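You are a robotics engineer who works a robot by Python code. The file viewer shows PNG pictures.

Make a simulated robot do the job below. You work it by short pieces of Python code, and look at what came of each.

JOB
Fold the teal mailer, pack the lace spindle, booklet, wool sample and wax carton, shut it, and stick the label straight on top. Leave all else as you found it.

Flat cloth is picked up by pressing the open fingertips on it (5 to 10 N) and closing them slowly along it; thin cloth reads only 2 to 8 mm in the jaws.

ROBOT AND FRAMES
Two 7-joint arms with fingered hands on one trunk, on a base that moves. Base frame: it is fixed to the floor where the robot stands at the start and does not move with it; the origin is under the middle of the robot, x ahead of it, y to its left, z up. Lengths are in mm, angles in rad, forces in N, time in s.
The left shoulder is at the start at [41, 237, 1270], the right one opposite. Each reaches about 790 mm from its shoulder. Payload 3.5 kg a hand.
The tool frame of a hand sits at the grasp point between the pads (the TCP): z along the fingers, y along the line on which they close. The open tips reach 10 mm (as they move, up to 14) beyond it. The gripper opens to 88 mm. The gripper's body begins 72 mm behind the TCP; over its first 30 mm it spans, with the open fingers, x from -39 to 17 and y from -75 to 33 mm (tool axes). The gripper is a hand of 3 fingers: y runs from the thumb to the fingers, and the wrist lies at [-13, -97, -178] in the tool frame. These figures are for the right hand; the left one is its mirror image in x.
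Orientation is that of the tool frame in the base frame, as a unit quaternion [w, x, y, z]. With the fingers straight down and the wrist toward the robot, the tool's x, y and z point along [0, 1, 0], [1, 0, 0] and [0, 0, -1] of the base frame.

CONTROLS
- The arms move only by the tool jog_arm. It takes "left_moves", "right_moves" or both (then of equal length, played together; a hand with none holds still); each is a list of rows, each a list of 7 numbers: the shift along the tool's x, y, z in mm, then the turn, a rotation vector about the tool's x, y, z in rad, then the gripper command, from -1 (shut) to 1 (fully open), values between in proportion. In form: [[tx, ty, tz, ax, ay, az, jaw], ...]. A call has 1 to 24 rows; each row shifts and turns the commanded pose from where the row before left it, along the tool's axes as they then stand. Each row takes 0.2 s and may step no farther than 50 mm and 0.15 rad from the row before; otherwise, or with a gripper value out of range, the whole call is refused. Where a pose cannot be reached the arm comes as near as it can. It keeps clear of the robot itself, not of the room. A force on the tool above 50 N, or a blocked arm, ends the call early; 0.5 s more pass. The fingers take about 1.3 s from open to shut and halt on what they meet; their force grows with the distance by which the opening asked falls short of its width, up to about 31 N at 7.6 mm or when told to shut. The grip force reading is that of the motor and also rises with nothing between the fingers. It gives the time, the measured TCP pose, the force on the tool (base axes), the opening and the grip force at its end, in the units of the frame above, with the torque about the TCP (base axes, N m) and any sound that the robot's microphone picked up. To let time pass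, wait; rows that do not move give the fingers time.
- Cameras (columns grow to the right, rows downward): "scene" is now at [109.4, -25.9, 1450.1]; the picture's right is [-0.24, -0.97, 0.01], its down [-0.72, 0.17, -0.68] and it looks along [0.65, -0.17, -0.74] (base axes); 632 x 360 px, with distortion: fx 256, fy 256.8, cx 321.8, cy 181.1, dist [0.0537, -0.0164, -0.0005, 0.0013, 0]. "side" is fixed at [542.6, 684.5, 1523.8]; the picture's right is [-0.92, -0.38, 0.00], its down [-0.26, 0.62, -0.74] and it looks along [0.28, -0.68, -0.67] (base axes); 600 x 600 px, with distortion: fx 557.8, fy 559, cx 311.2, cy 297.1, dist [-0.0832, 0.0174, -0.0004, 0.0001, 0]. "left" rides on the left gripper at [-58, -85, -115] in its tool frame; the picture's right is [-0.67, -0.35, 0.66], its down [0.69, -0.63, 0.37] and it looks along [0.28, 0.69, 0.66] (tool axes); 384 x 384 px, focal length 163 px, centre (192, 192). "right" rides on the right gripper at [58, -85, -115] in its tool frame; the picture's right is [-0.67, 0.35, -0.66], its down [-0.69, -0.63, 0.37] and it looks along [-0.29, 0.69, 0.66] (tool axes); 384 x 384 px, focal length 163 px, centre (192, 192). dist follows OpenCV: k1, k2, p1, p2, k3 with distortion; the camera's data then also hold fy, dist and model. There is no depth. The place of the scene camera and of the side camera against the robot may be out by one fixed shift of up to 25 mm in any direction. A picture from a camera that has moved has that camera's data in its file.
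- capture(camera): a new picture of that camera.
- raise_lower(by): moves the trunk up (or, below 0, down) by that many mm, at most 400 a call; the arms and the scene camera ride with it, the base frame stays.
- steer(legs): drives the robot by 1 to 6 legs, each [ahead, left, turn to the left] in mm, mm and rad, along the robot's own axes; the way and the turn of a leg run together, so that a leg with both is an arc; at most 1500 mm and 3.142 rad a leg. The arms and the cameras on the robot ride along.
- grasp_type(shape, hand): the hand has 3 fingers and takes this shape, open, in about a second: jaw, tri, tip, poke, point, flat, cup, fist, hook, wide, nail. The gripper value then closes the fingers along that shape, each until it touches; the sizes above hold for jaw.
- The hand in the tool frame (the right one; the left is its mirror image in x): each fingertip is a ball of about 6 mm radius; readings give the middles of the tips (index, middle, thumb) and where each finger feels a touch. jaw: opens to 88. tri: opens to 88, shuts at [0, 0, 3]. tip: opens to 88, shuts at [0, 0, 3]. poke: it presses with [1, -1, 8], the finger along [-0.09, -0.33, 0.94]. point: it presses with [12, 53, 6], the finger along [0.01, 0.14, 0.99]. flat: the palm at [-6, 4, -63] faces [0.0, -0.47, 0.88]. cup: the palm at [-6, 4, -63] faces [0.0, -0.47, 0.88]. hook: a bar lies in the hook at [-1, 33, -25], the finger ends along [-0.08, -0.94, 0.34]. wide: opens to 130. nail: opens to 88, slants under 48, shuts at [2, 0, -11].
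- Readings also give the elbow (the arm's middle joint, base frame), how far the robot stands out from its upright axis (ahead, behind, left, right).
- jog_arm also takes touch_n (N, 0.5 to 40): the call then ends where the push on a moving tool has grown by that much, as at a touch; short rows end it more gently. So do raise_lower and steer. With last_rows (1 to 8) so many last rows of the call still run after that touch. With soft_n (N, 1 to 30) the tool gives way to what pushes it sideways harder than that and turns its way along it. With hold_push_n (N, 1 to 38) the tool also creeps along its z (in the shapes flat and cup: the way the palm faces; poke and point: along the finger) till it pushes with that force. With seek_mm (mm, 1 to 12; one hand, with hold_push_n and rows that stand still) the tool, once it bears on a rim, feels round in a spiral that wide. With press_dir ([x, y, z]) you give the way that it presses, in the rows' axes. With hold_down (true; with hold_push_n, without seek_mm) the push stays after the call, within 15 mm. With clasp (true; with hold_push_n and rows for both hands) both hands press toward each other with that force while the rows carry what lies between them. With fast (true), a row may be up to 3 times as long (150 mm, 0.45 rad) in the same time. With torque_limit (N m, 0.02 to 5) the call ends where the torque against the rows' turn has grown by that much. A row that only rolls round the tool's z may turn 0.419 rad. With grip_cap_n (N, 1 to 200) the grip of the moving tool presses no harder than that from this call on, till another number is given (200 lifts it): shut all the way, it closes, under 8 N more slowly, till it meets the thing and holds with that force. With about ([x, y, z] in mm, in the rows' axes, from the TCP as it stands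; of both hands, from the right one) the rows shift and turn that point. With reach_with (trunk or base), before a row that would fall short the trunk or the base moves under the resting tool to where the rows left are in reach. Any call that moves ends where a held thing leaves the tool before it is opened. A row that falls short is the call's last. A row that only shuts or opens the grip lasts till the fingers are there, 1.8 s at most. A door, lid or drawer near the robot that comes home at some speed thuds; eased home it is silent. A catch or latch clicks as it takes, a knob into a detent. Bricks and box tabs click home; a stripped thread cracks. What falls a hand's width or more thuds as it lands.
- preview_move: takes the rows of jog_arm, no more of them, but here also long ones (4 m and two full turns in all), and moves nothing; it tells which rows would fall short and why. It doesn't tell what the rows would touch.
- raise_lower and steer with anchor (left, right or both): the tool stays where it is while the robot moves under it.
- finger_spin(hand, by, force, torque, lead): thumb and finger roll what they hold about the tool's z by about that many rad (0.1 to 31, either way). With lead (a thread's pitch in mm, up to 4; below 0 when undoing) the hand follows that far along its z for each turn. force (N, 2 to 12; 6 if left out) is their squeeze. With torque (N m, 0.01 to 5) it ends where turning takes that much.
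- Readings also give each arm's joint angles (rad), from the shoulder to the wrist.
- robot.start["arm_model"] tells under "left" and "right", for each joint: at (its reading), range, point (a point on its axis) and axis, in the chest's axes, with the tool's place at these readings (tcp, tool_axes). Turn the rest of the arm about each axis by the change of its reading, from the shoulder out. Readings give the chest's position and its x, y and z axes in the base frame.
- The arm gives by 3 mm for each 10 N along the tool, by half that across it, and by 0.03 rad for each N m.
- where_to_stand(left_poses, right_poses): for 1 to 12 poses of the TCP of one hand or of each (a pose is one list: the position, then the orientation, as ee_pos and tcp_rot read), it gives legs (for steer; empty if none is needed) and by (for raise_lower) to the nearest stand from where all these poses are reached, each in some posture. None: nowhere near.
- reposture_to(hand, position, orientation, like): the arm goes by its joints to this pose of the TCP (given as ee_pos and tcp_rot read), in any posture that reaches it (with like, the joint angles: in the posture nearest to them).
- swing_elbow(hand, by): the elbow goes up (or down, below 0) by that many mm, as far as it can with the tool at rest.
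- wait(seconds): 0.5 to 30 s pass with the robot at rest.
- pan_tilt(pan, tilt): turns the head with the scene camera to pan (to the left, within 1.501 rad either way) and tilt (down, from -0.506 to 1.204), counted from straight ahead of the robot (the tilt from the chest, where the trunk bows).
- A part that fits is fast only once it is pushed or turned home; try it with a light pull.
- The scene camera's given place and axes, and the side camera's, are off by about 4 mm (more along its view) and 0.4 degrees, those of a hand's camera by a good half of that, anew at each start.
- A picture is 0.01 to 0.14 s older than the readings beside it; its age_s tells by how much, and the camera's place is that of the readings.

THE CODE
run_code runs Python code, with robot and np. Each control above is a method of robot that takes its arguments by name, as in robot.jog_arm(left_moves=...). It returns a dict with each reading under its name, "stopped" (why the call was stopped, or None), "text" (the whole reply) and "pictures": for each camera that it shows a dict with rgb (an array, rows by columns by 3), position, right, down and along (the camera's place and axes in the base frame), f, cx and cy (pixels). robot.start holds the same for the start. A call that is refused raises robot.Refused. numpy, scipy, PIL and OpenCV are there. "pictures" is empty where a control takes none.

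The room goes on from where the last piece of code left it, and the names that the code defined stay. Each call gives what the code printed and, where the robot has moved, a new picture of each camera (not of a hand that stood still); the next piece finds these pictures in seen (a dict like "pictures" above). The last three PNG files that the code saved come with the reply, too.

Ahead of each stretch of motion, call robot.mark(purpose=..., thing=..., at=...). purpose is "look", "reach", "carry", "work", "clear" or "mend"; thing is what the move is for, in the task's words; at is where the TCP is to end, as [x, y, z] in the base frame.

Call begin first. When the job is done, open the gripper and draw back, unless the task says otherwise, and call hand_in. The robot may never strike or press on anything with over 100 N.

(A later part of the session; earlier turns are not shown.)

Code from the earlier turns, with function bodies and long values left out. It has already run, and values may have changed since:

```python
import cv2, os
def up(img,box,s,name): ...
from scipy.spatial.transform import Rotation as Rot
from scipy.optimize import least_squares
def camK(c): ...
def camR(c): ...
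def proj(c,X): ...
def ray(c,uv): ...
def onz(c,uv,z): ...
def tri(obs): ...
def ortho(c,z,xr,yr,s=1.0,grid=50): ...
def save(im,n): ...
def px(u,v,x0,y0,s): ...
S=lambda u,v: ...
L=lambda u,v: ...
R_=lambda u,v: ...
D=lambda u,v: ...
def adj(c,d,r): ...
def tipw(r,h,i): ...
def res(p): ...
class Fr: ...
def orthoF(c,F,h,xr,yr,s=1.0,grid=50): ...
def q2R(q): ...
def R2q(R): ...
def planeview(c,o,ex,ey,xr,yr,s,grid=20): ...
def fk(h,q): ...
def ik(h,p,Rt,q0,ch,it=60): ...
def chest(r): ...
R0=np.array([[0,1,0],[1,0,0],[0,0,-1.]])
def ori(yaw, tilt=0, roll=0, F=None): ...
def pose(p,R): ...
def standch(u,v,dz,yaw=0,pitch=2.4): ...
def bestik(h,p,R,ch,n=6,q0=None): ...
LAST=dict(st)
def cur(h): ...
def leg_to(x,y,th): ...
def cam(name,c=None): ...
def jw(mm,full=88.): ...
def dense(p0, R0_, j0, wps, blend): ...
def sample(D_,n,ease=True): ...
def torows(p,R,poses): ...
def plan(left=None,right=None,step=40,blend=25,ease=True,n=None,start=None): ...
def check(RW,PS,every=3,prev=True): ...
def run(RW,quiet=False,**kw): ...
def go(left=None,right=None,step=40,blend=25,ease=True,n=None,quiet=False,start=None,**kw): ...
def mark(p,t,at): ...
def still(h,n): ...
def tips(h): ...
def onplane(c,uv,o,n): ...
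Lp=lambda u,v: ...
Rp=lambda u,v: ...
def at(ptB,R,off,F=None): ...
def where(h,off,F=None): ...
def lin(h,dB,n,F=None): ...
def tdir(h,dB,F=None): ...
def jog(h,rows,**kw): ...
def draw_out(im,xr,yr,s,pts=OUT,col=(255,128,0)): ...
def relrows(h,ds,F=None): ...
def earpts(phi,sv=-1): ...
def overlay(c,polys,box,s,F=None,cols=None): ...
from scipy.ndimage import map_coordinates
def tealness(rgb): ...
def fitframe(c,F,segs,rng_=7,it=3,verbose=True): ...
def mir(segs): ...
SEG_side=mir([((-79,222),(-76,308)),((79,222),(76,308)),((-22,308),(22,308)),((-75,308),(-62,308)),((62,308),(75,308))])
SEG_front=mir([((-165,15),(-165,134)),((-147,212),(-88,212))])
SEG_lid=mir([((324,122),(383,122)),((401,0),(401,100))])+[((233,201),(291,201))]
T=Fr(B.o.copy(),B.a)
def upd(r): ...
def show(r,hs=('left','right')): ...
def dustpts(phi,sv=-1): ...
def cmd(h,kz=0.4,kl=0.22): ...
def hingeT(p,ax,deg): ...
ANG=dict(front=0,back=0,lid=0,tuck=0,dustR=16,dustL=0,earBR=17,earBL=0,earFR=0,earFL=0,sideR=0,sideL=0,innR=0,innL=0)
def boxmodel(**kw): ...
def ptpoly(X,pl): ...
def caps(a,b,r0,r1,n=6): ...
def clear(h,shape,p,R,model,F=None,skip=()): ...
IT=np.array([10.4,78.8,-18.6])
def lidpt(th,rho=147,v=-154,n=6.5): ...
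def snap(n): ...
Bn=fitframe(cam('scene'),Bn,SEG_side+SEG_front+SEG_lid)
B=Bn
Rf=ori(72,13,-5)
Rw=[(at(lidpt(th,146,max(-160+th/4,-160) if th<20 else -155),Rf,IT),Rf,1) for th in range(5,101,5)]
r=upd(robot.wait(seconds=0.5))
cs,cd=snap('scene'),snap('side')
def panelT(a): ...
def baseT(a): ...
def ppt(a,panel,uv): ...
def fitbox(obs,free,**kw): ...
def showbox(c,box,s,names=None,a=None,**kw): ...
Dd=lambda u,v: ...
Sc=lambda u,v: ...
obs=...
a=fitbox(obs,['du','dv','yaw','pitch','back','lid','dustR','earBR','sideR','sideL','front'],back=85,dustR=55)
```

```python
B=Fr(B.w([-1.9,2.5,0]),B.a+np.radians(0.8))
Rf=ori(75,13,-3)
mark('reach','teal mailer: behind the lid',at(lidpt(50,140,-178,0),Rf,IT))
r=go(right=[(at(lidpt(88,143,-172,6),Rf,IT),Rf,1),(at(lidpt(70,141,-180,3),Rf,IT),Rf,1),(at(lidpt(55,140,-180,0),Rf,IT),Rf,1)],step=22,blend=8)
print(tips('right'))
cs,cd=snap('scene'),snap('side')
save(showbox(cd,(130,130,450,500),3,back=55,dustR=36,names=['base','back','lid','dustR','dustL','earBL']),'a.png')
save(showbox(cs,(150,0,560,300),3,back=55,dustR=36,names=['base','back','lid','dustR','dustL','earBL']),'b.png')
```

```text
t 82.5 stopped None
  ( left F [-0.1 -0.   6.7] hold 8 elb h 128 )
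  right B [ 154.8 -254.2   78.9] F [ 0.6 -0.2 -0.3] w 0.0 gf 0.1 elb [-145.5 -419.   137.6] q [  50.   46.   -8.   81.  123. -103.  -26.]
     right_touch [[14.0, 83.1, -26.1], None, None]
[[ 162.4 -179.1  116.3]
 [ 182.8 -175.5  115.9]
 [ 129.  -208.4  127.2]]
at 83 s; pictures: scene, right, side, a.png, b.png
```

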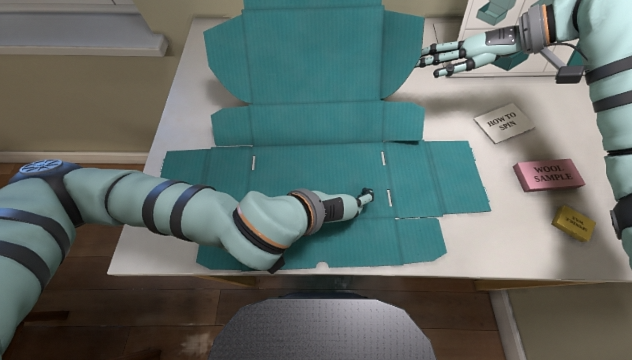

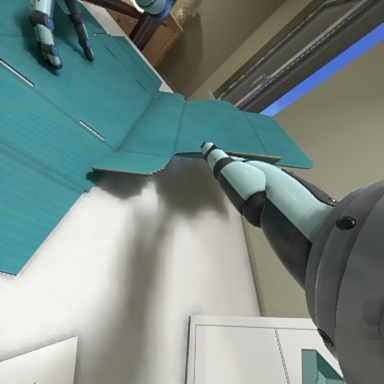

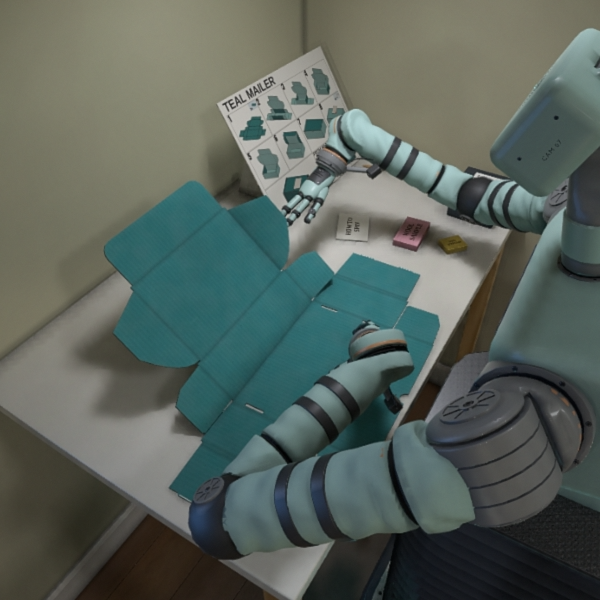

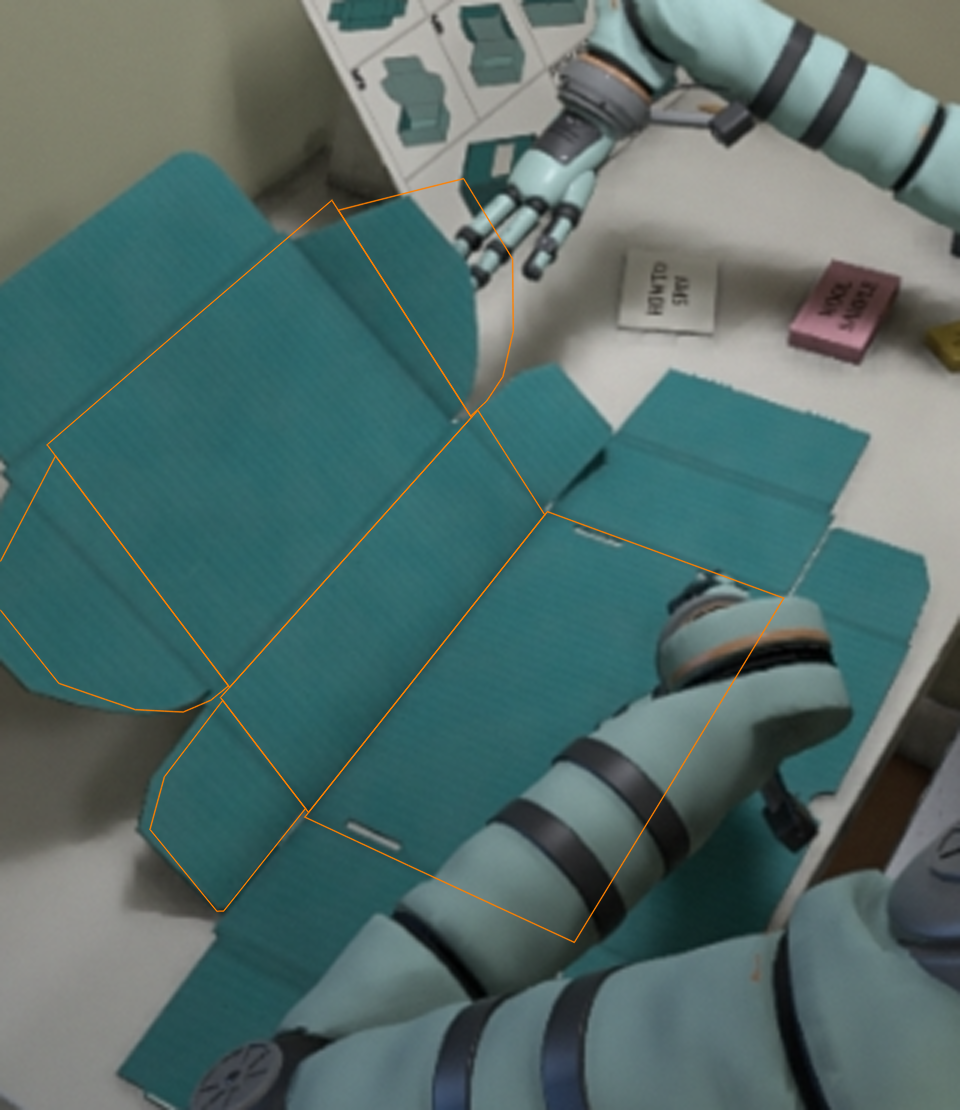

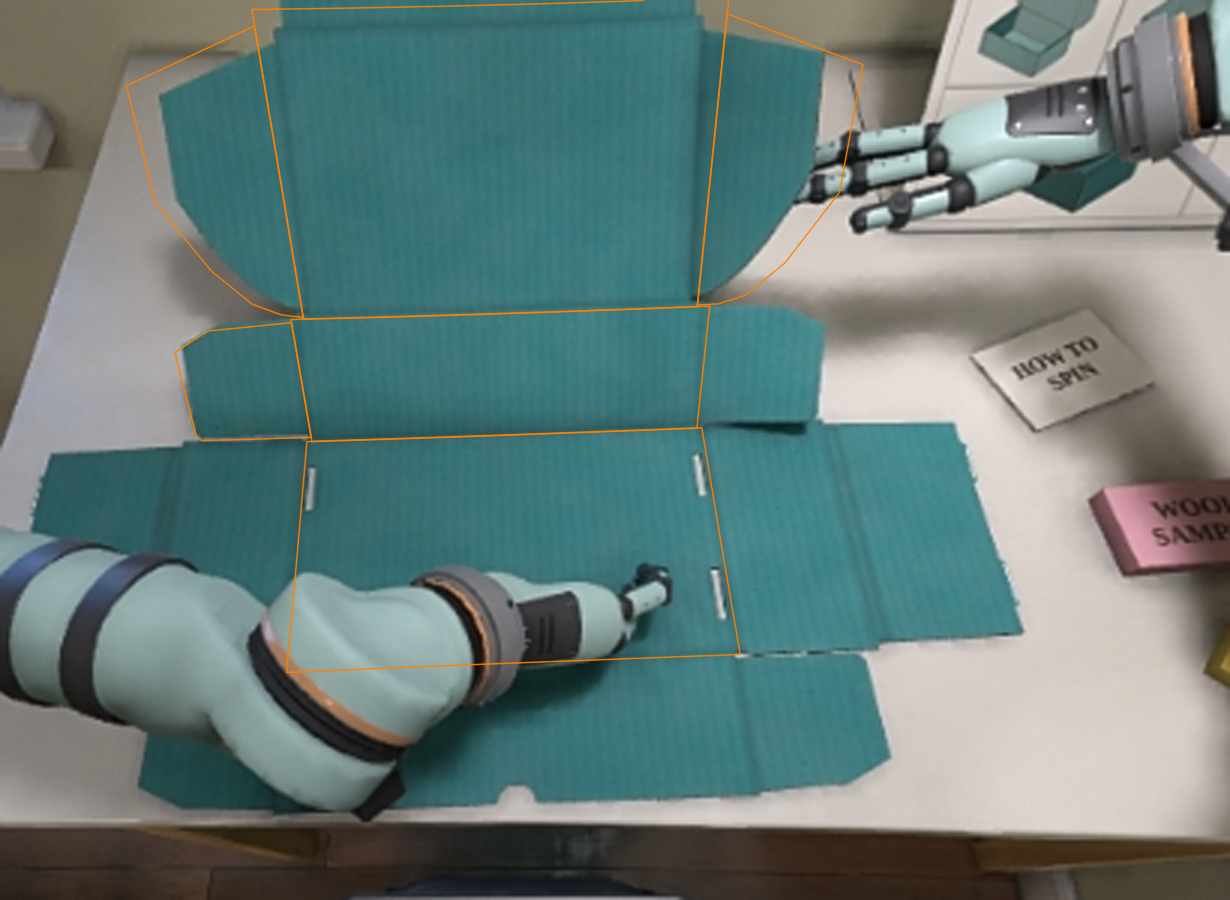

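```python
Dd=lambda u,v:px(u,v,130,130,3);Sc=lambda u,v:px(u,v,150,0,3)
obs=[(cd,'lid',(324,-126.5),Dd(276,232)),(cd,'lid',(324,126.5),Dd(4,470)),(cd,'dustL',(233,201),Dd(32,691)),(cd,'dustR',(291,-201),Dd(405,196)),(cd,'earBL',(146,212),Dd(138,829)),(cd,'earBR',(146,-212),Dd(556,364)),(cd,'earBR',(87,-211),Dd(613,431)),
(cs,'lid',(324,126.5),Sc(273,28)),(cs,'lid',(324,-126.5),Sc(703,15)),(cs,'dustL',(291,201),Sc(160,95)),(cs,'dustL',(233,201),Sc(176,199)),(cs,'dustR',(291,-201),Sc(824,52)),(cs,'earBL',(146,212),Sc(181,347)),(cs,'earBR',(146,-212),Sc(824,324)),
(cs,'innR',(76,-308),Sc(954,423)),(cs,'innR',(-76,-308),Sc(1023,633)),(cs,'innL',(76,308),Sc(51,454)),(cd,'innR',(76,-308),Dd(670,369)),(cd,'innR',(-76,-308),Dd(871,434)),(cd,'innL',(76,308),Dd(116,1075)),(cs,'earFR',(-147,-212),Sc(890,756)),(cs,'earFL',(-147,212),Sc(138,785))]
a=fitbox(obs,['du','dv','yaw','back','lid','dustR','earBR'],back=50,dustR=35)
r=upd(robot.wait(seconds=1));show(r,['right'])
save(showbox(cd,(90,130,450,500),3,a=a),'a.png')
```

```text
{'du': 0.9, 'dv': -0.6, 'yaw': 0.1, 'back': 43.2, 'lid': -1.2, 'dustR': 42.2, 'earBR': 17.5} res [1.7 1.2 1.2 1.6 0.7 0.6 0.4 1.3 0.7 0.4 1.  0.2 0.4 1.5 1.5 0.9 0.6 1.2 0.8 1.2 0.6 2.4]
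t 85.9 stopped None
  ( left F [0.5 1.  7. ] hold 8 elb h 128 )
  right B [ 155.  -254.3   79. ] F [ 1.1 -0.5 -0.1] w 80.5 gf 0.0 elb [-144.3 -419.7  139. ] q [  50.   46.   -8.   81.  123. -103.  -26.]
     right_mean force [0.39, -0.46, -0.37]
     right_touch [[14.1, 82.7, -25.2], None, None]
at 86 s; pictures: scene, right, side, a.png
```

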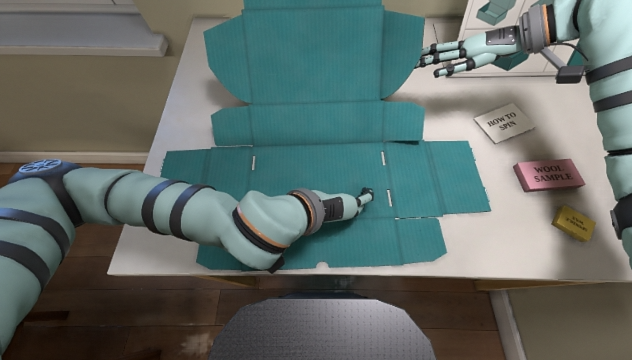

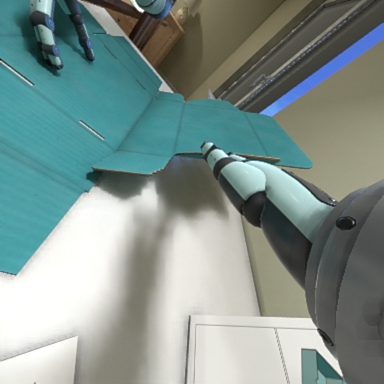

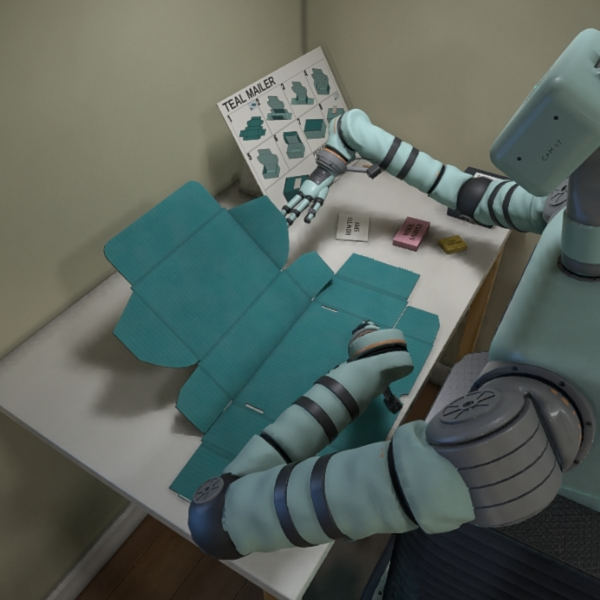

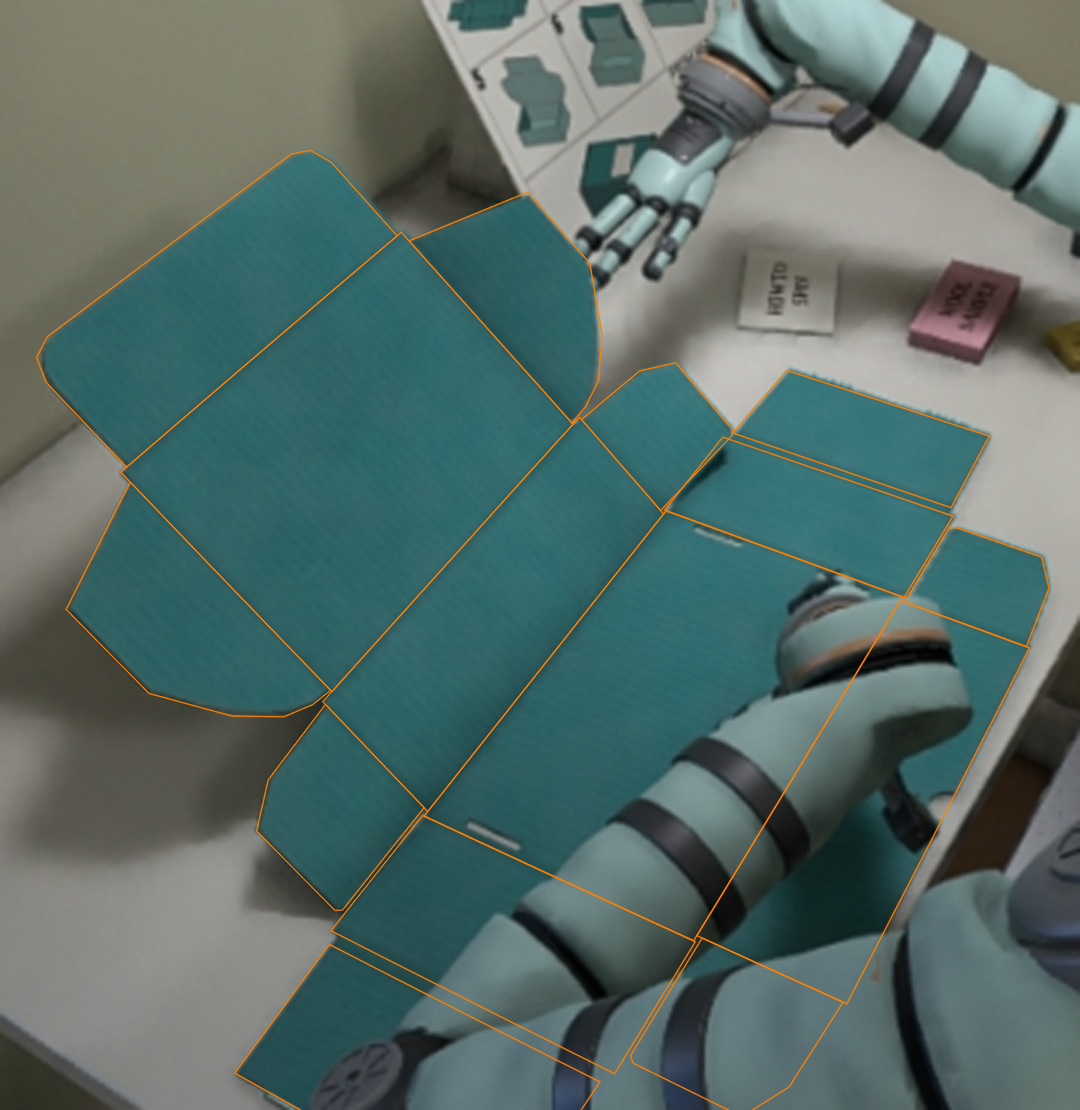

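```python
B=Fr(B.w([0.9,-0.6,0]),B.a+np.radians(0.1));ANG.update(back=36,dustR=32,earBR=17.5)
mark('work','teal mailer: hold the base down',cur('left')[0])
r=jog('left',still('left',3),hold_push_n=15,hold_down=True,press_dir=tdir('left',[0,0,-1]))
Ra=ori(80,13,-8);Rb=ori(84,13,-8)
W1=[(at(lidpt(33,127,-180,-8),Ra,IT),Ra,1),(at(lidpt(31,125,-150,-8),Rb,IT),Rb,1),(at(lidpt(33,124,-114,-8),Rb,IT),Rb,1)]
def Rth(th): return ori(np.interp(th,[33,70],[84,90]),13,np.interp(th,[33,90,130,160],[-8,25,15,0]))
W2=[(at(lidpt(th,124,-114,-8),Rth(th),IT),Rth(th),1) for th in range(40,126,5)]
for th in(35,60,90,125,150):
    print(th,clear('right','flat',at(lidpt(th,124,-114,-8),Rth(th),IT),Rth(th),boxmodel(back=th,dustR=50)))
RW,PS=plan(right=W1+W2,step=28,blend=8);check(RW,PS,3)
```

```text
t 87.2 stopped None
  left B [-42.7 -33.   10.4] F [-1.9  1.9 13.2] w 80.5 gf 0.0 elb [-73.5 353.1 127.3] q [ 61.  38. -75. 136.  35. -80.  30.]
     left_mean force [-1.61, 1.66, 11.41]
     left_touch [[-6.8, 46.4, 8.9], None, None]
  ( right F [ 0.8 -0.1  0.3] hold None elb h 136 )
35 {'palm': '14 dustR', 'wrist': '54 dustR', 'cam': '85 earBR', 'index': '-6 dustR', 'middle': '5 dustR', 'thumb': '-2 dustR'}
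60 {'palm': '31 dustR', 'wrist': '70 dustR', 'cam': '101 dustR', 'index': '-2 dustR', 'middle': '16 dustR', 'thumb': '-4 dustR'}
90 {'palm': '51 dustR', 'wrist': '103 dustR', 'cam': '113 dustR', 'index': '0 lid', 'middle': '16 lid', 'thumb': '3 dustR'}
125 {'palm': '56 dustR', 'wrist': '98 earBR', 'cam': '128 dustR', 'index': '0 lid', 'middle': '10 lid', 'thumb': '11 dustR'}
150 {'palm': '58 dustR', 'wrist': '92 earBR', 'cam': '113 table', 'index': '0 lid', 'middle': '5 lid', 'thumb': '16 dustR'}
right 2 tcp [ 195.2 -251.2   28. ] err 0 q [  55.   38.   -7.   63.  117. -103.  -46.] elb [-118.8 -376.   132.2] wr [ 164.4 -382.3  179.8]
right 5 tcp [ 191.7 -187.5   34.1] err 0 q [  58.   33.  -12.   64.  117. -104.  -40.] elb [-102.5 -350.2  132.8] wr [ 178.3 -321.3  186.1]
right 8 tcp [ 151.4 -186.7   67.3] err 0 q [  62.   38.  -18.   64.  135. -116.  -23.] elb [ -95.1 -363.2  156.6] wr [ 183.1 -322.   215.3]
right 11 tcp [  95.  -186.6   85.2] err 0 q [  60.   43.  -24.   72.  150. -122.   -7.] elb [-108.4 -388.5  162.3] wr [ 164.8 -321.1  220.2]
right 14 tcp [  25.6 -186.6   72.9] err 0 q [  45.   48.  -17.   96.  144. -113.   -6.] elb [-169.7 -427.1  127.9] wr [  83.1 -321.1  213.7]
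right 15 tcp [  17.4 -186.6   68.1] err 0 q [  42.   48.  -15.   99.  143. -112.   -7.] elb [-178.9 -429.9  122.1] wr [  71.9 -321.1  210.3]
every row is in reach
right fingertips at the last pose, as now bent (base frame): [[793.0, -24.0, 911.0], [812.0, -17.0, 904.0], [770.0, -58.0, 928.0]]
at 88 s; pictures: scene, right, side
```

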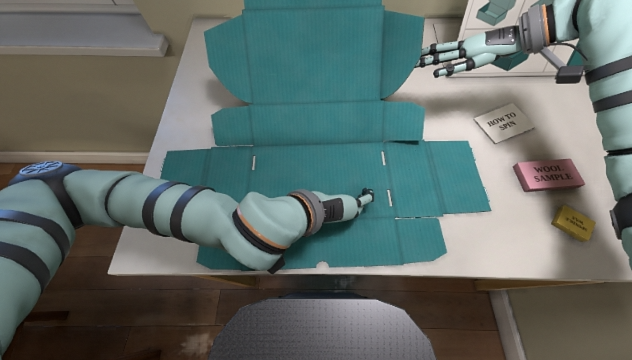

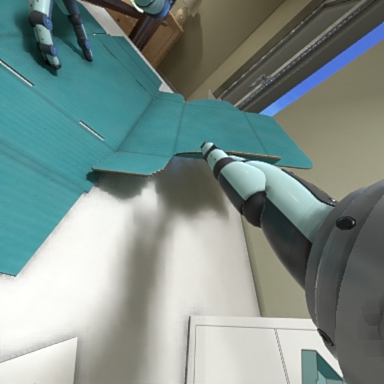

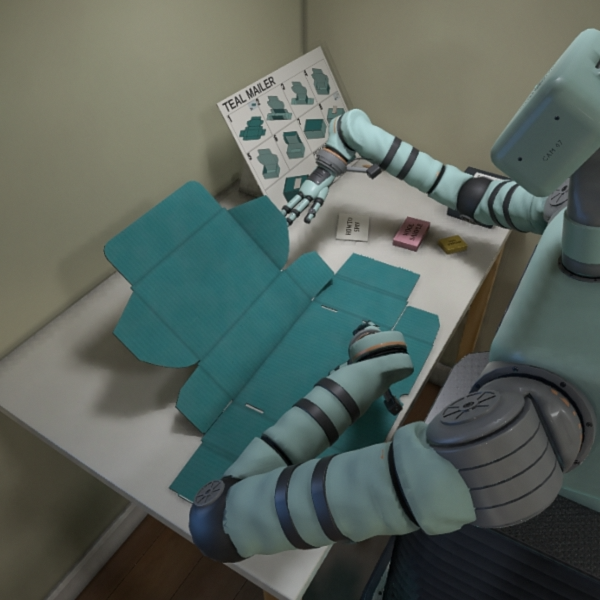

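```python
print(LAST['left_fingertips'],tips('left'),LAST['left_torque'])
def angs(h):
    R=B.R.T@cur(h)[1]@R0.T
    y=R[:,0];yaw=np.degrees(np.arctan2(y[1],y[0]));return np.round(Rot.from_matrix(R).as_euler('ZXY',degrees=True)*[1,1,-1],1)
print('yaw,roll,tilt',angs('left'),angs('right'))
cl=snap('left');up(cl['rgb'],(130,140,290,310),6,'a.png')
```

```text
[[-2.9, 42.1, 3.9], [8.5, 50.3, 4.1], [0.3, -50.5, 1.0]] [[-44.8 -75.2   6.8]
 [-36.2 -83.6  14. ]
 [-39.1  17.4   8.2]] [-0.56, 0.12, -0.08]
yaw,roll,tilt [-91.7  38.7   2.3] [75.3 -2.9 12.7]
at 90 s; pictures: a.png
```

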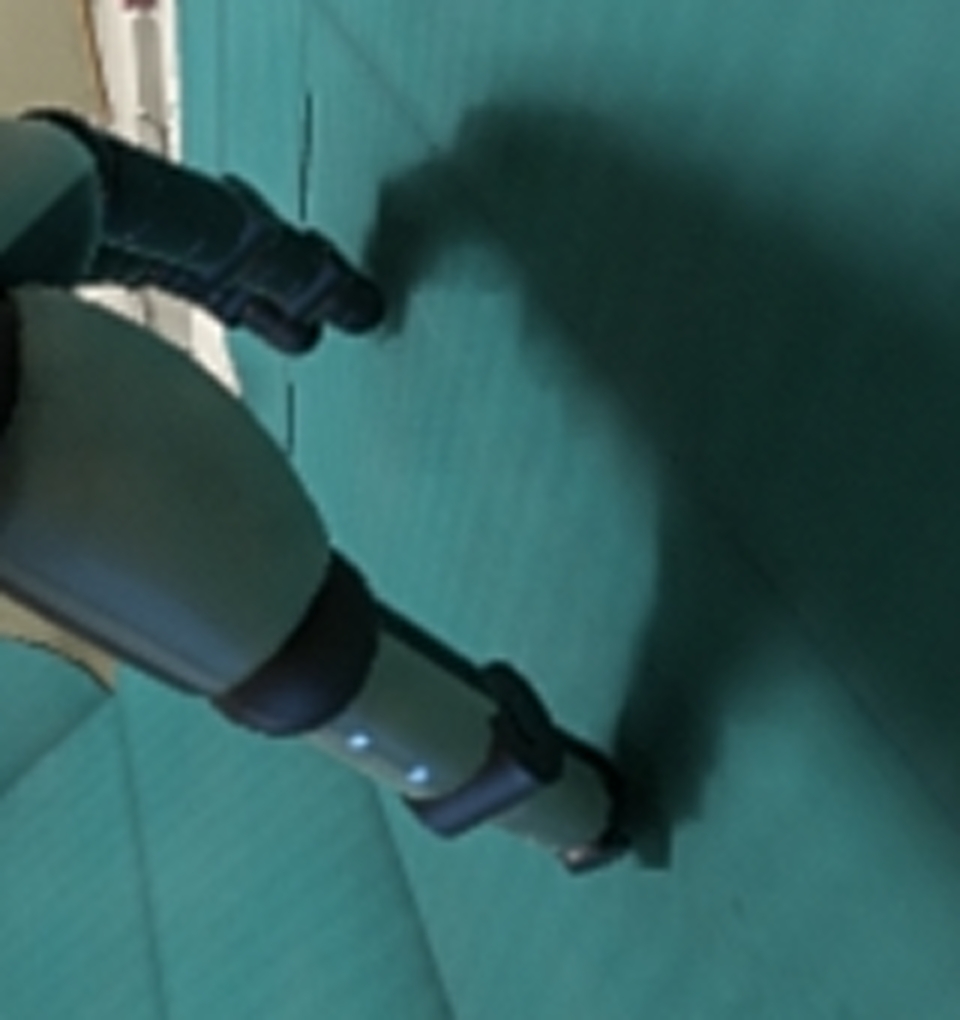

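```python
r=jog('left',[[0,0,0,-0.02,0,0,1],[0,0,0,-0.02,0,0,1]]+still('left',2),hold_push_n=15,hold_down=True,press_dir=tdir('left',[0,0,-1]))
mark('reach','teal mailer: behind the lid',W1[-1][0])
r=go(right=W1,step=28,blend=8);print(tips('right'))
cs,cd=snap('scene'),snap('side')
save(showbox(cd,(90,130,450,500),3,back=38,dustR=40),'a.png')
save(showbox(cs,(150,0,560,300),3,back=38,dustR=40),'b.png')
```

```text
t 92.9 stopped None
  left B [-41.8 -33.3   9.9] F [ 2.5  0.1 15.1] w 80.1 gf 0.1 elb [-80.  363.2 130.2] q [ 60.  39. -75. 136.  32. -76.  28.]
     left_mean force [2.2, 0.35, 14.1]
     left_touch [[-7.9, 44.7, 8.9], None, [-4.2, -52.0, 5.5]]
  ( right F [-0.2  0.2 -0.4] hold None elb h 139 )
t 95.0 stopped None
  ( left F [-0.6  2.4 16.2] hold 15 elb h 132 )
  right B [ 201.1 -187.5   26.6] F [-0.3 -1.4 -1. ] w 0.2 gf 0.1 elb [-107.3 -351.9  126.8] q [  57.   33.  -11.   65.  114. -100.  -44.]
     right_touch [None, None, [40.8, 49.9, -41.8]]
[[ 194.5 -114.7   60.1]
 [ 214.5 -105.3   63.9]
 [ 161.4 -146.9   69. ]]
at 95 s; pictures: scene, right, left, side, a.png, b.png
```

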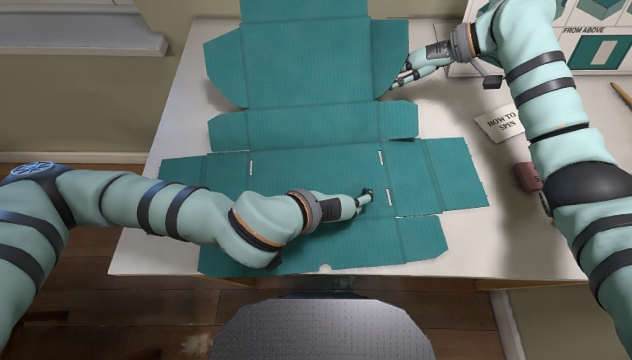

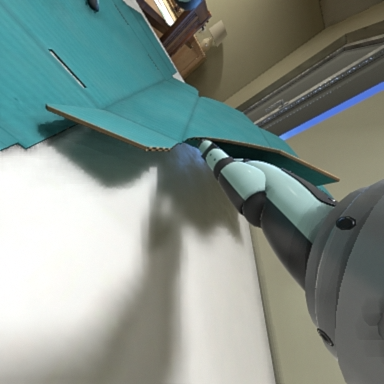

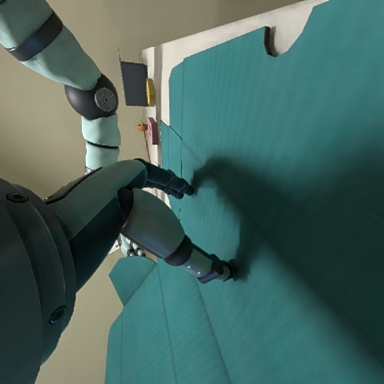

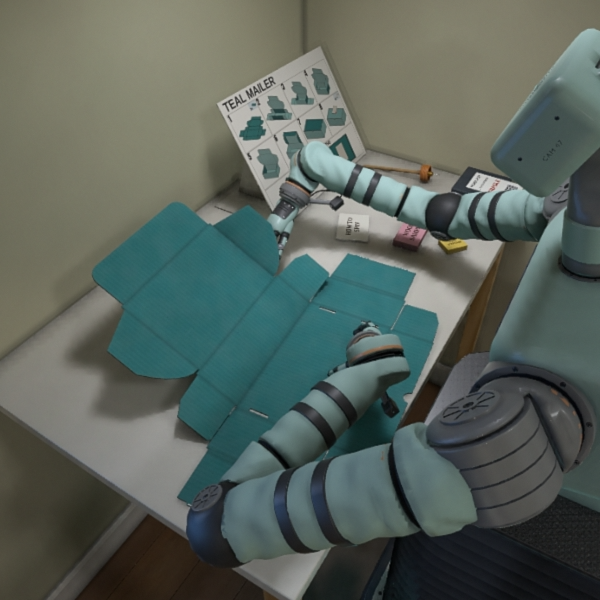

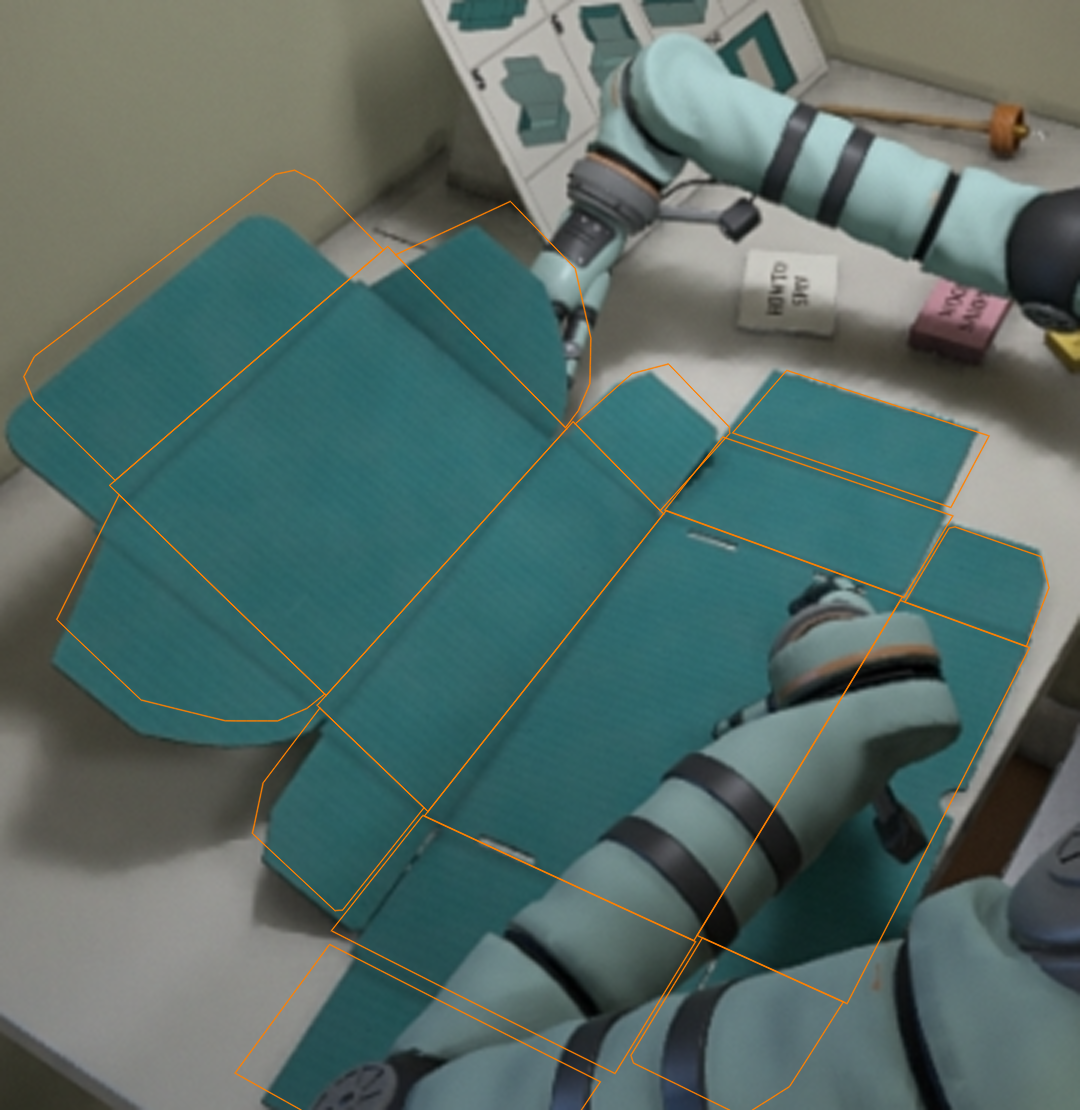

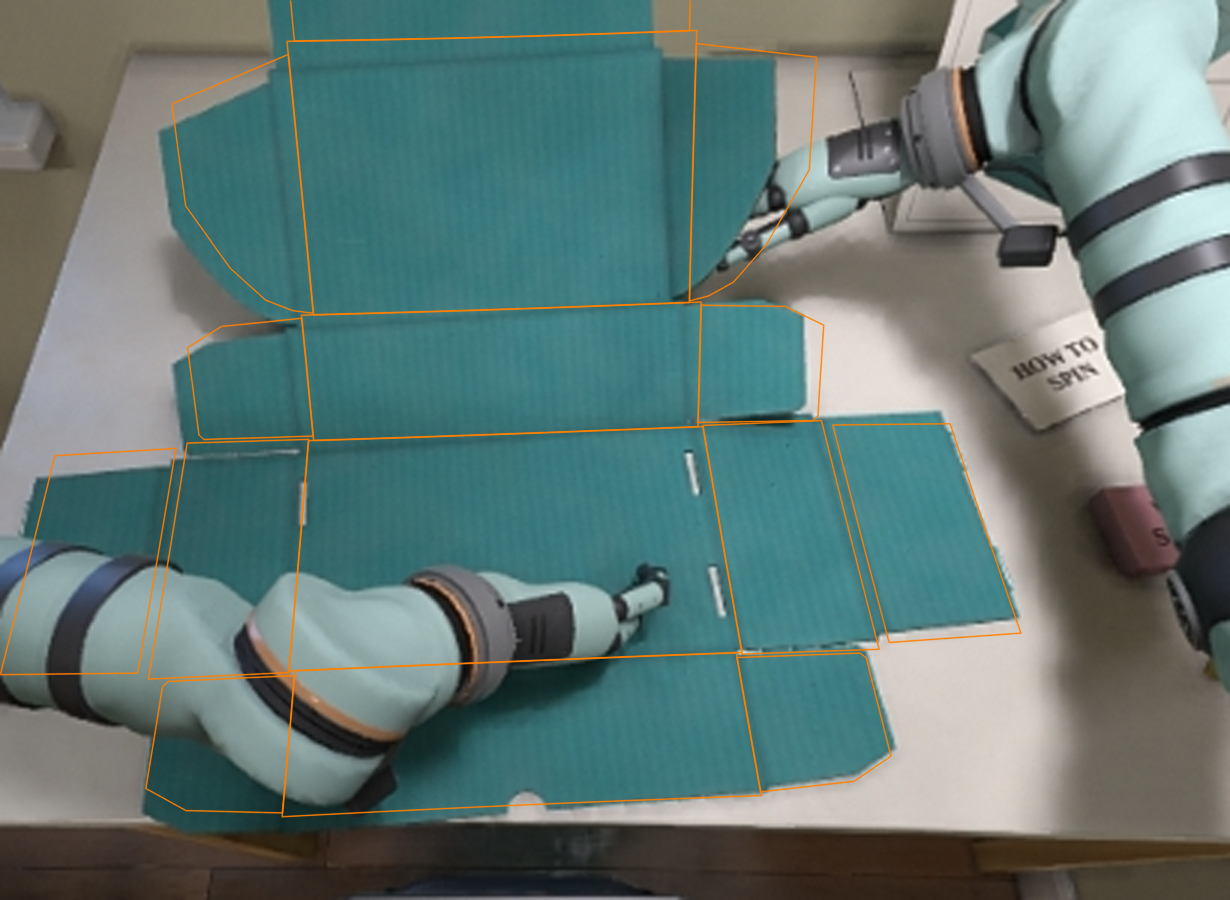

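```python
Dd=lambda u,v:px(u,v,90,130,3);Sc=lambda u,v:px(u,v,150,0,3)
obs=[(cd,'lid',(324,-126.5),Dd(360,281)),(cd,'dustL',(291,201),Dd(51,661)),(cd,'dustL',(233,201),Dd(138,733)),(cd,'dustR',(291,-201),Dd(474,225)),(cd,'earBL',(146,212),Dd(262,858)),(cd,'earBR',(146,-212),Dd(652,372)),(cd,'earBR',(87,-211),Dd(718,431)),
(cs,'lid',(324,126.5),Sc(267,71)),(cs,'lid',(324,-126.5),Sc(662,47)),(cs,'dustL',(291,201),Sc(159,131)),(cs,'dustL',(233,201),Sc(172,227)),(cs,'dustR',(291,-201),Sc(775,59)),(cs,'earBL',(146,212),Sc(173,364)),(cs,'earBR',(146,-212),Sc(804,317)),
(cs,'innR',(76,-308),Sc(940,411)),(cs,'innR',(-76,-308),Sc(1018,618)),(cs,'innL',(76,308),Sc(37,478)),(cd,'innR',(76,-308),Dd(774,370)),(cd,'innR',(-76,-308),Dd(978,431)),(cd,'innL',(76,308),Dd(261,1103)),(cs,'earFR',(-147,-212),Sc(896,747)),(cs,'earFL',(-147,212),Sc(142,813))]
a=fitbox(obs,['du','dv','yaw','back','lid','dustR','earBR'],back=35,dustR=40)
def commit(a):
    global B
    M=baseT(dict(du=a.get('du',0),dv=a.get('dv',0),yaw=a.get('yaw',0)))
    B=Fr(B.w(M[:3,3]),B.a+np.radians(a.get('yaw',0)))
    for k in ANG: ANG[k]=float(a[k])
    print('frame in table',T.l(B.o),np.degrees(B.a-T.a).round(1))
commit(a);print(tips('right'),tips('left'),LAST['left_torque'],angs('right'),angs('left'))
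TT=np.array([40.9,43.2,-38.1])
def Rth(th): return ori(np.interp(th,[33,70],[82,88]),13,np.interp(th,[33,90,130,160],[-12,10,10,0]))
for th in(30,45,60,90,125,150):
    print(th,clear('right','flat',at(lidpt(th,108,-108,-8),Rth(th),TT),Rth(th),boxmodel(back=th,dustR=32,lid=0)))
```

```text
{'du': -5.2, 'dv': -0.6, 'yaw': 2.5, 'back': 33.4, 'lid': -1.7, 'dustR': 42.6, 'earBR': 17.6} res [1.  0.8 0.7 1.1 0.6 0.7 0.3 1.2 0.5 0.1 0.1 0.5 0.6 0.7 1.3 0.7 0.7 0.9 0.3 1.3 0.9 2.1]
frame in table [-8.1 10.9  0. ] 5.3
[[ 194.3 -126.5   60.1]
 [ 214.8 -118.    63.9]
 [ 159.9 -157.3   69. ]] [[-46.  -75.2   5.9]
 [-35.8 -84.   14.7]
 [-32.1  14.6   6.5]] [-0.13, 0.02, 0.19] [81.3 -8.2 13.5] [-94.9  38.9   3.5]
30 {'palm': '-11 dustR', 'wrist': '-3 dustR', 'cam': '35 earBR', 'index': '-8 dustR', 'middle': '-0 lid', 'thumb': '-6 lid'}
45 {'palm': '3 dustR', 'wrist': '7 dustR', 'cam': '39 dustR', 'index': '3 dustR', 'middle': '16 dustR', 'thumb': '-4 lid'}
60 {'palm': '18 dustR', 'wrist': '28 dustR', 'cam': '42 dustR', 'index': '16 lid', 'middle': '33 dustR', 'thumb': '-1 lid'}
90 {'palm': '40 dustR', 'wrist': '67 dustR', 'cam': '51 dustR', 'index': '30 lid', 'middle': '48 lid', 'thumb': '0 lid'}
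125 {'palm': '41 back', 'wrist': '69 earBR', 'cam': '69 dustR', 'index': '15 back', 'middle': '27 back', 'thumb': '0 lid'}
150 {'palm': '33 back', 'wrist': '61 earBR', 'cam': '81 dustR', 'index': '5 back', 'middle': '11 back', 'thumb': '0 lid'}
at 95 s; pictures: none, as the robot has not moved
```

```python
def Rth(th): return ori(np.interp(th,[33,70],[80,86]),np.interp(th,[33,70,120],[27,20,13]),np.interp(th,[33,90,130,160],[-12,10,10,0]))
R1=Rth(33)
W1=[(at(lidpt(31,108,-156,-12),R1,TT),R1,1),(at(lidpt(31,108,-104,-12),R1,TT),R1,1)]
for p,R,_ in W1: print(clear('right','flat',p,R,boxmodel(back=31,dustR=32,lid=-1.5)))
for th in(33,45,60,90,125,150):
    print(th,clear('right','flat',at(lidpt(th,108,-104,-8),Rth(th),TT),Rth(th),boxmodel(back=th,dustR=32,lid=0)))
W2=[(at(lidpt(th,108,-104,-8),Rth(th),TT),Rth(th),1) for th in range(40,126,5)]
RW,PS=plan(right=W1+W2,step=28,blend=8);check(RW,PS,2)
```

```text
{'palm': '26 dustR', 'wrist': '43 table', 'cam': '32 table', 'index': '15 lid', 'middle': '21 dustR', 'thumb': '18 dustR'}
{'palm': '-2 dustR', 'wrist': '15 dustR', 'cam': '24 earBR', 'index': '-1 dustR', 'middle': '6 dustR', 'thumb': '1 lid'}
33 {'palm': '-2 dustR', 'wrist': '15 dustR', 'cam': '24 earBR', 'index': '-2 dustR', 'middle': '5 lid', 'thumb': '-2 lid'}
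45 {'palm': '7 dustR', 'wrist': '22 dustR', 'cam': '31 earBR', 'index': '6 dustR', 'middle': '20 dustR', 'thumb': '-2 lid'}
60 {'palm': '19 lid', 'wrist': '36 dustR', 'cam': '46 earBR', 'index': '16 dustR', 'middle': '34 lid', 'thumb': '-0 lid'}
90 {'palm': '38 lid', 'wrist': '63 dustR', 'cam': '47 dustR', 'index': '31 lid', 'middle': '51 lid', 'thumb': '0 lid'}
125 {'palm': '40 lid', 'wrist': '66 earBR', 'cam': '63 dustR', 'index': '16 back', 'middle': '28 back', 'thumb': '0 lid'}
150 {'palm': '32 back', 'wrist': '59 earBR', 'cam': '76 dustR', 'index': '5 back', 'middle': '11 back', 'thumb': '0 lid'}
right 1 tcp [ 213.  -192.5   13.3] err 0 q [ 58.  29.  -7.  55. 116. -98. -56.] elb [-108.8 -330.3  124.7] wr [ 177.5 -341.5  146.5]
right 3 tcp [ 227.4 -170.1    0.8] err 0 q [ 60.  25.  -4.  46. 117. -95. -66.] elb [ -98.9 -308.3  124.6] wr [ 187.3 -332.7  115.4]
right 5 tcp [ 216.2 -133.7   14.8] err 0 q [ 58.  23.  -8.  55. 115. -94. -57.] elb [-103.1 -302.6  115.7] wr [ 183.6 -295.3  133.2]
right 7 tcp [ 182.3 -133.9   38.5] err 0 q [  58.   27.  -12.   63.  121. -101.  -40.] elb [-105.8 -320.2  122. ] wr [ 176.2 -290.3  167.7]
right 9 tcp [ 137.5 -135.4   50.7] err 0 q [  56.   32.  -16.   72.  128. -107.  -25.] elb [-117.6 -342.6  122. ] wr [ 156.4 -285.   186.6]
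right 11 tcp [  84.2 -138.4   49.8] err 0 q [  50.   37.  -18.   87.  129. -106.  -15.] elb [-146.8 -371.1  110.9] wr [ 112.7 -279.2  193.2]
right 13 tcp [  56.3 -139.7   39.1] err 0 q [  45.   39.  -18.   95.  127. -105.  -13.] elb [-167.3 -382.4  100.7] wr [  85.7 -276.5  186.2]
every row is in reach
right fingertips at the last pose, as now bent (base frame): [[834.0, 27.0, 889.0], [852.0, 32.0, 875.0], [812.0, -8.0, 896.0]]
at 97 s; pictures: scene, right, side
```

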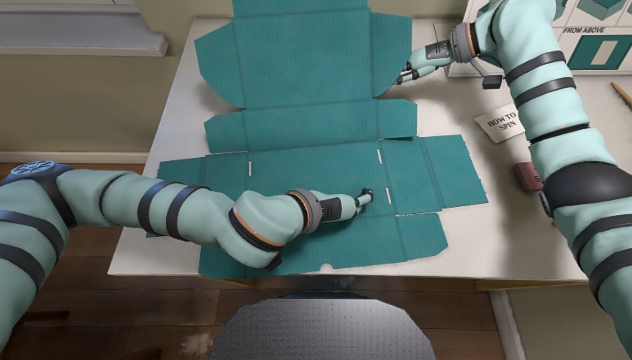

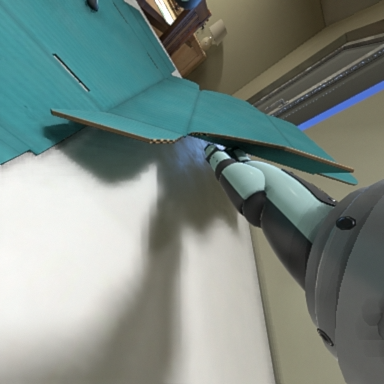

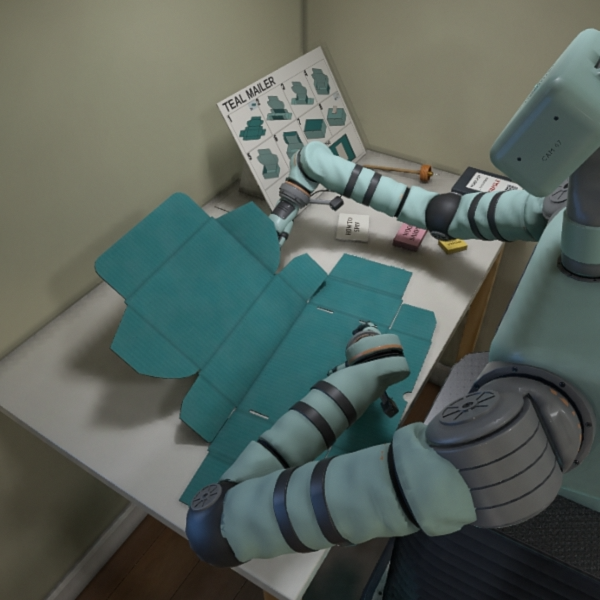

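```python
def free_edges():
    E=[]
    def add(pn,pl):
        for i in range(len(pl)-1): E.append((pn,np.array(pl[i],float),np.array(pl[i+1],float)))
    add('tuck',[(324,-122),(383,-122),(396,-116),(401,-103),(401,103),(396,116),(383,122),(324,122)])
    add('front',[(-165,-134.5),(-165,-14)]);add('front',[(-165,14),(-165,134.5)])
    for s_,S_ in((-1,'R'),(1,'L')):
        e=[(85,0),(85,74.5),(88,77.5),(146,77.5),(159,53.5),(163,0)]
        add('earB'+S_,[(u,s_*(134.5+w)) for u,w in e]);add('earF'+S_,[(-u,s_*(134.5+w)) for u,w in e])
        add('dust'+S_,[(u,s_*(126.5+w)) for u,w in [(175,30.5),(195,51),(233,74.5),(291,74.5),(317,0)]])
        add('side'+S_,[(-83,s_*138),(-83,s_*221)]);add('side'+S_,[(83,s_*138),(83,s_*221)])
        add('inn'+S_,[(-79,s_*228),(-76,s_*308),(-62,s_*308)]);add('inn'+S_,[(79,s_*228),(76,s_*308),(62,s_*308)]);add('inn'+S_,[(-22,s_*308),(22,s_*308)])
    out=[]
    for pn,a_,b_ in E:
        L_=np.linalg.norm(b_-a_)
        for t in np.arange(3,L_-2,6): out.append((pn,a_+(b_-a_)*t/L_,(b_-a_)/L_))
    return out
FE=free_edges()
def edgepts(a,idx):
    Tt=panelT(a);M=baseT(a);MM={k:M@v for k,v in Tt.items()}
    X=np.array([(MM[FE[i][0]]@np.r_[FE[i][1],-0.5,1])[:3] for i in idx]);Dv=np.array([MM[FE[i][0]][:3,:3]@np.r_[FE[i][2],0] for i in idx])
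    return B.w(X),B.d(Dv)
def autofit(cams_,free,a=None,rs=(9,5,3),**kw):
    a=dict(a or ANG);a.update(kw)
    for k in free:a.setdefault(k,0.)
    a0=dict(a)
    for rg in rs:
        ob=[]
        for c in cams_:
            im=cv2.GaussianBlur(c['rgb'].astype(np.float32),(0,0),0.5);Rr=im[...,0];ratio=(im[...,0]+2)/(im[...,1]+2)
            idx=list(range(len(FE)));X,Dv=edgepts(a,idx);uv=proj(c,X);tv=proj(c,X+Dv)-uv;tv/=np.linalg.norm(tv,axis=1)[:,None]+1e-9;nv=np.c_[-tv[:,1],tv[:,0]]
            I=[];Q=[];N=[]
            for i in idx:
                d=np.arange(-rg-2,rg+2.01,.25);q=uv[i]+d[:,None]*nv[i]
                if q.min()<1 or q[:,0].max()>im.shape[1]-2 or q[:,1].max()>im.shape[0]-2: continue
                g=map_coordinates(Rr,[q[:,1],q[:,0]],order=1);ra=map_coordinates(ratio,[q[:,1],q[:,0]],order=1)
                k0,k1=ra[:4].mean(),ra[-4:].mean()
                if k0>k1: g=g[::-1];ra=ra[::-1];q=q[::-1];k0,k1=k1,k0
                if k0>0.55 or k1<0.88 or g[-4:].mean()-g[:4].mean()<25: continue
                j=np.argmax(ra>0.72);lo=g[max(j-10,0)];hi=g[min(j+10,len(g)-1)];w=np.arange(max(j-10,0),min(j+11,len(g)))
                if hi-lo<20: continue
                j=w[np.argmax(g[w]>(lo+hi)/2)]
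                I.append(i);Q.append((q[j]+q[j-1])/2);N.append(nv[i])
            if I: ob.append((c,I,np.array(Q),np.array(N)))
        def f(x):
            a.update(zip(free,x))
            return np.concatenate([((proj(c,edgepts(a,I)[0])-Q)*N).sum(1) for c,I,Q,N in ob]+[(x-np.array([a0[k] for k in free]))*0.03])
        s=least_squares(f,[a[k] for k in free],loss='cauchy',f_scale=max(.6,rg/5));e=f(s.x)
    print({k:round(float(v),1) for k,v in zip(free,s.x)},'n',[len(o[1]) for o in ob],'mad %.2f'%np.median(np.abs(e)))
    return a
cs,cd=snap('scene'),snap('side')
a=autofit([cs,cd],['du','dv','yaw','back','lid','dustR','earBR'],back=38,yaw=1.2,dustR=36)
save(showbox(cd,(90,130,450,540),3,a=a),'a.png');commit(a);print(tips('right'))
```

```text
{'du': 1.2, 'dv': -0.5, 'yaw': 1.1, 'back': 39.0, 'lid': -3.5, 'dustR': 36.1, 'earBR': 17.0} n [202, 195] mad 0.42
frame in table [-7.  12.2  0. ] 6.4
[[ 190.6 -131.5   60.1]
 [ 211.2 -123.4   63.9]
 [ 155.5 -161.5   69. ]]
at 100 s; pictures: a.png
```

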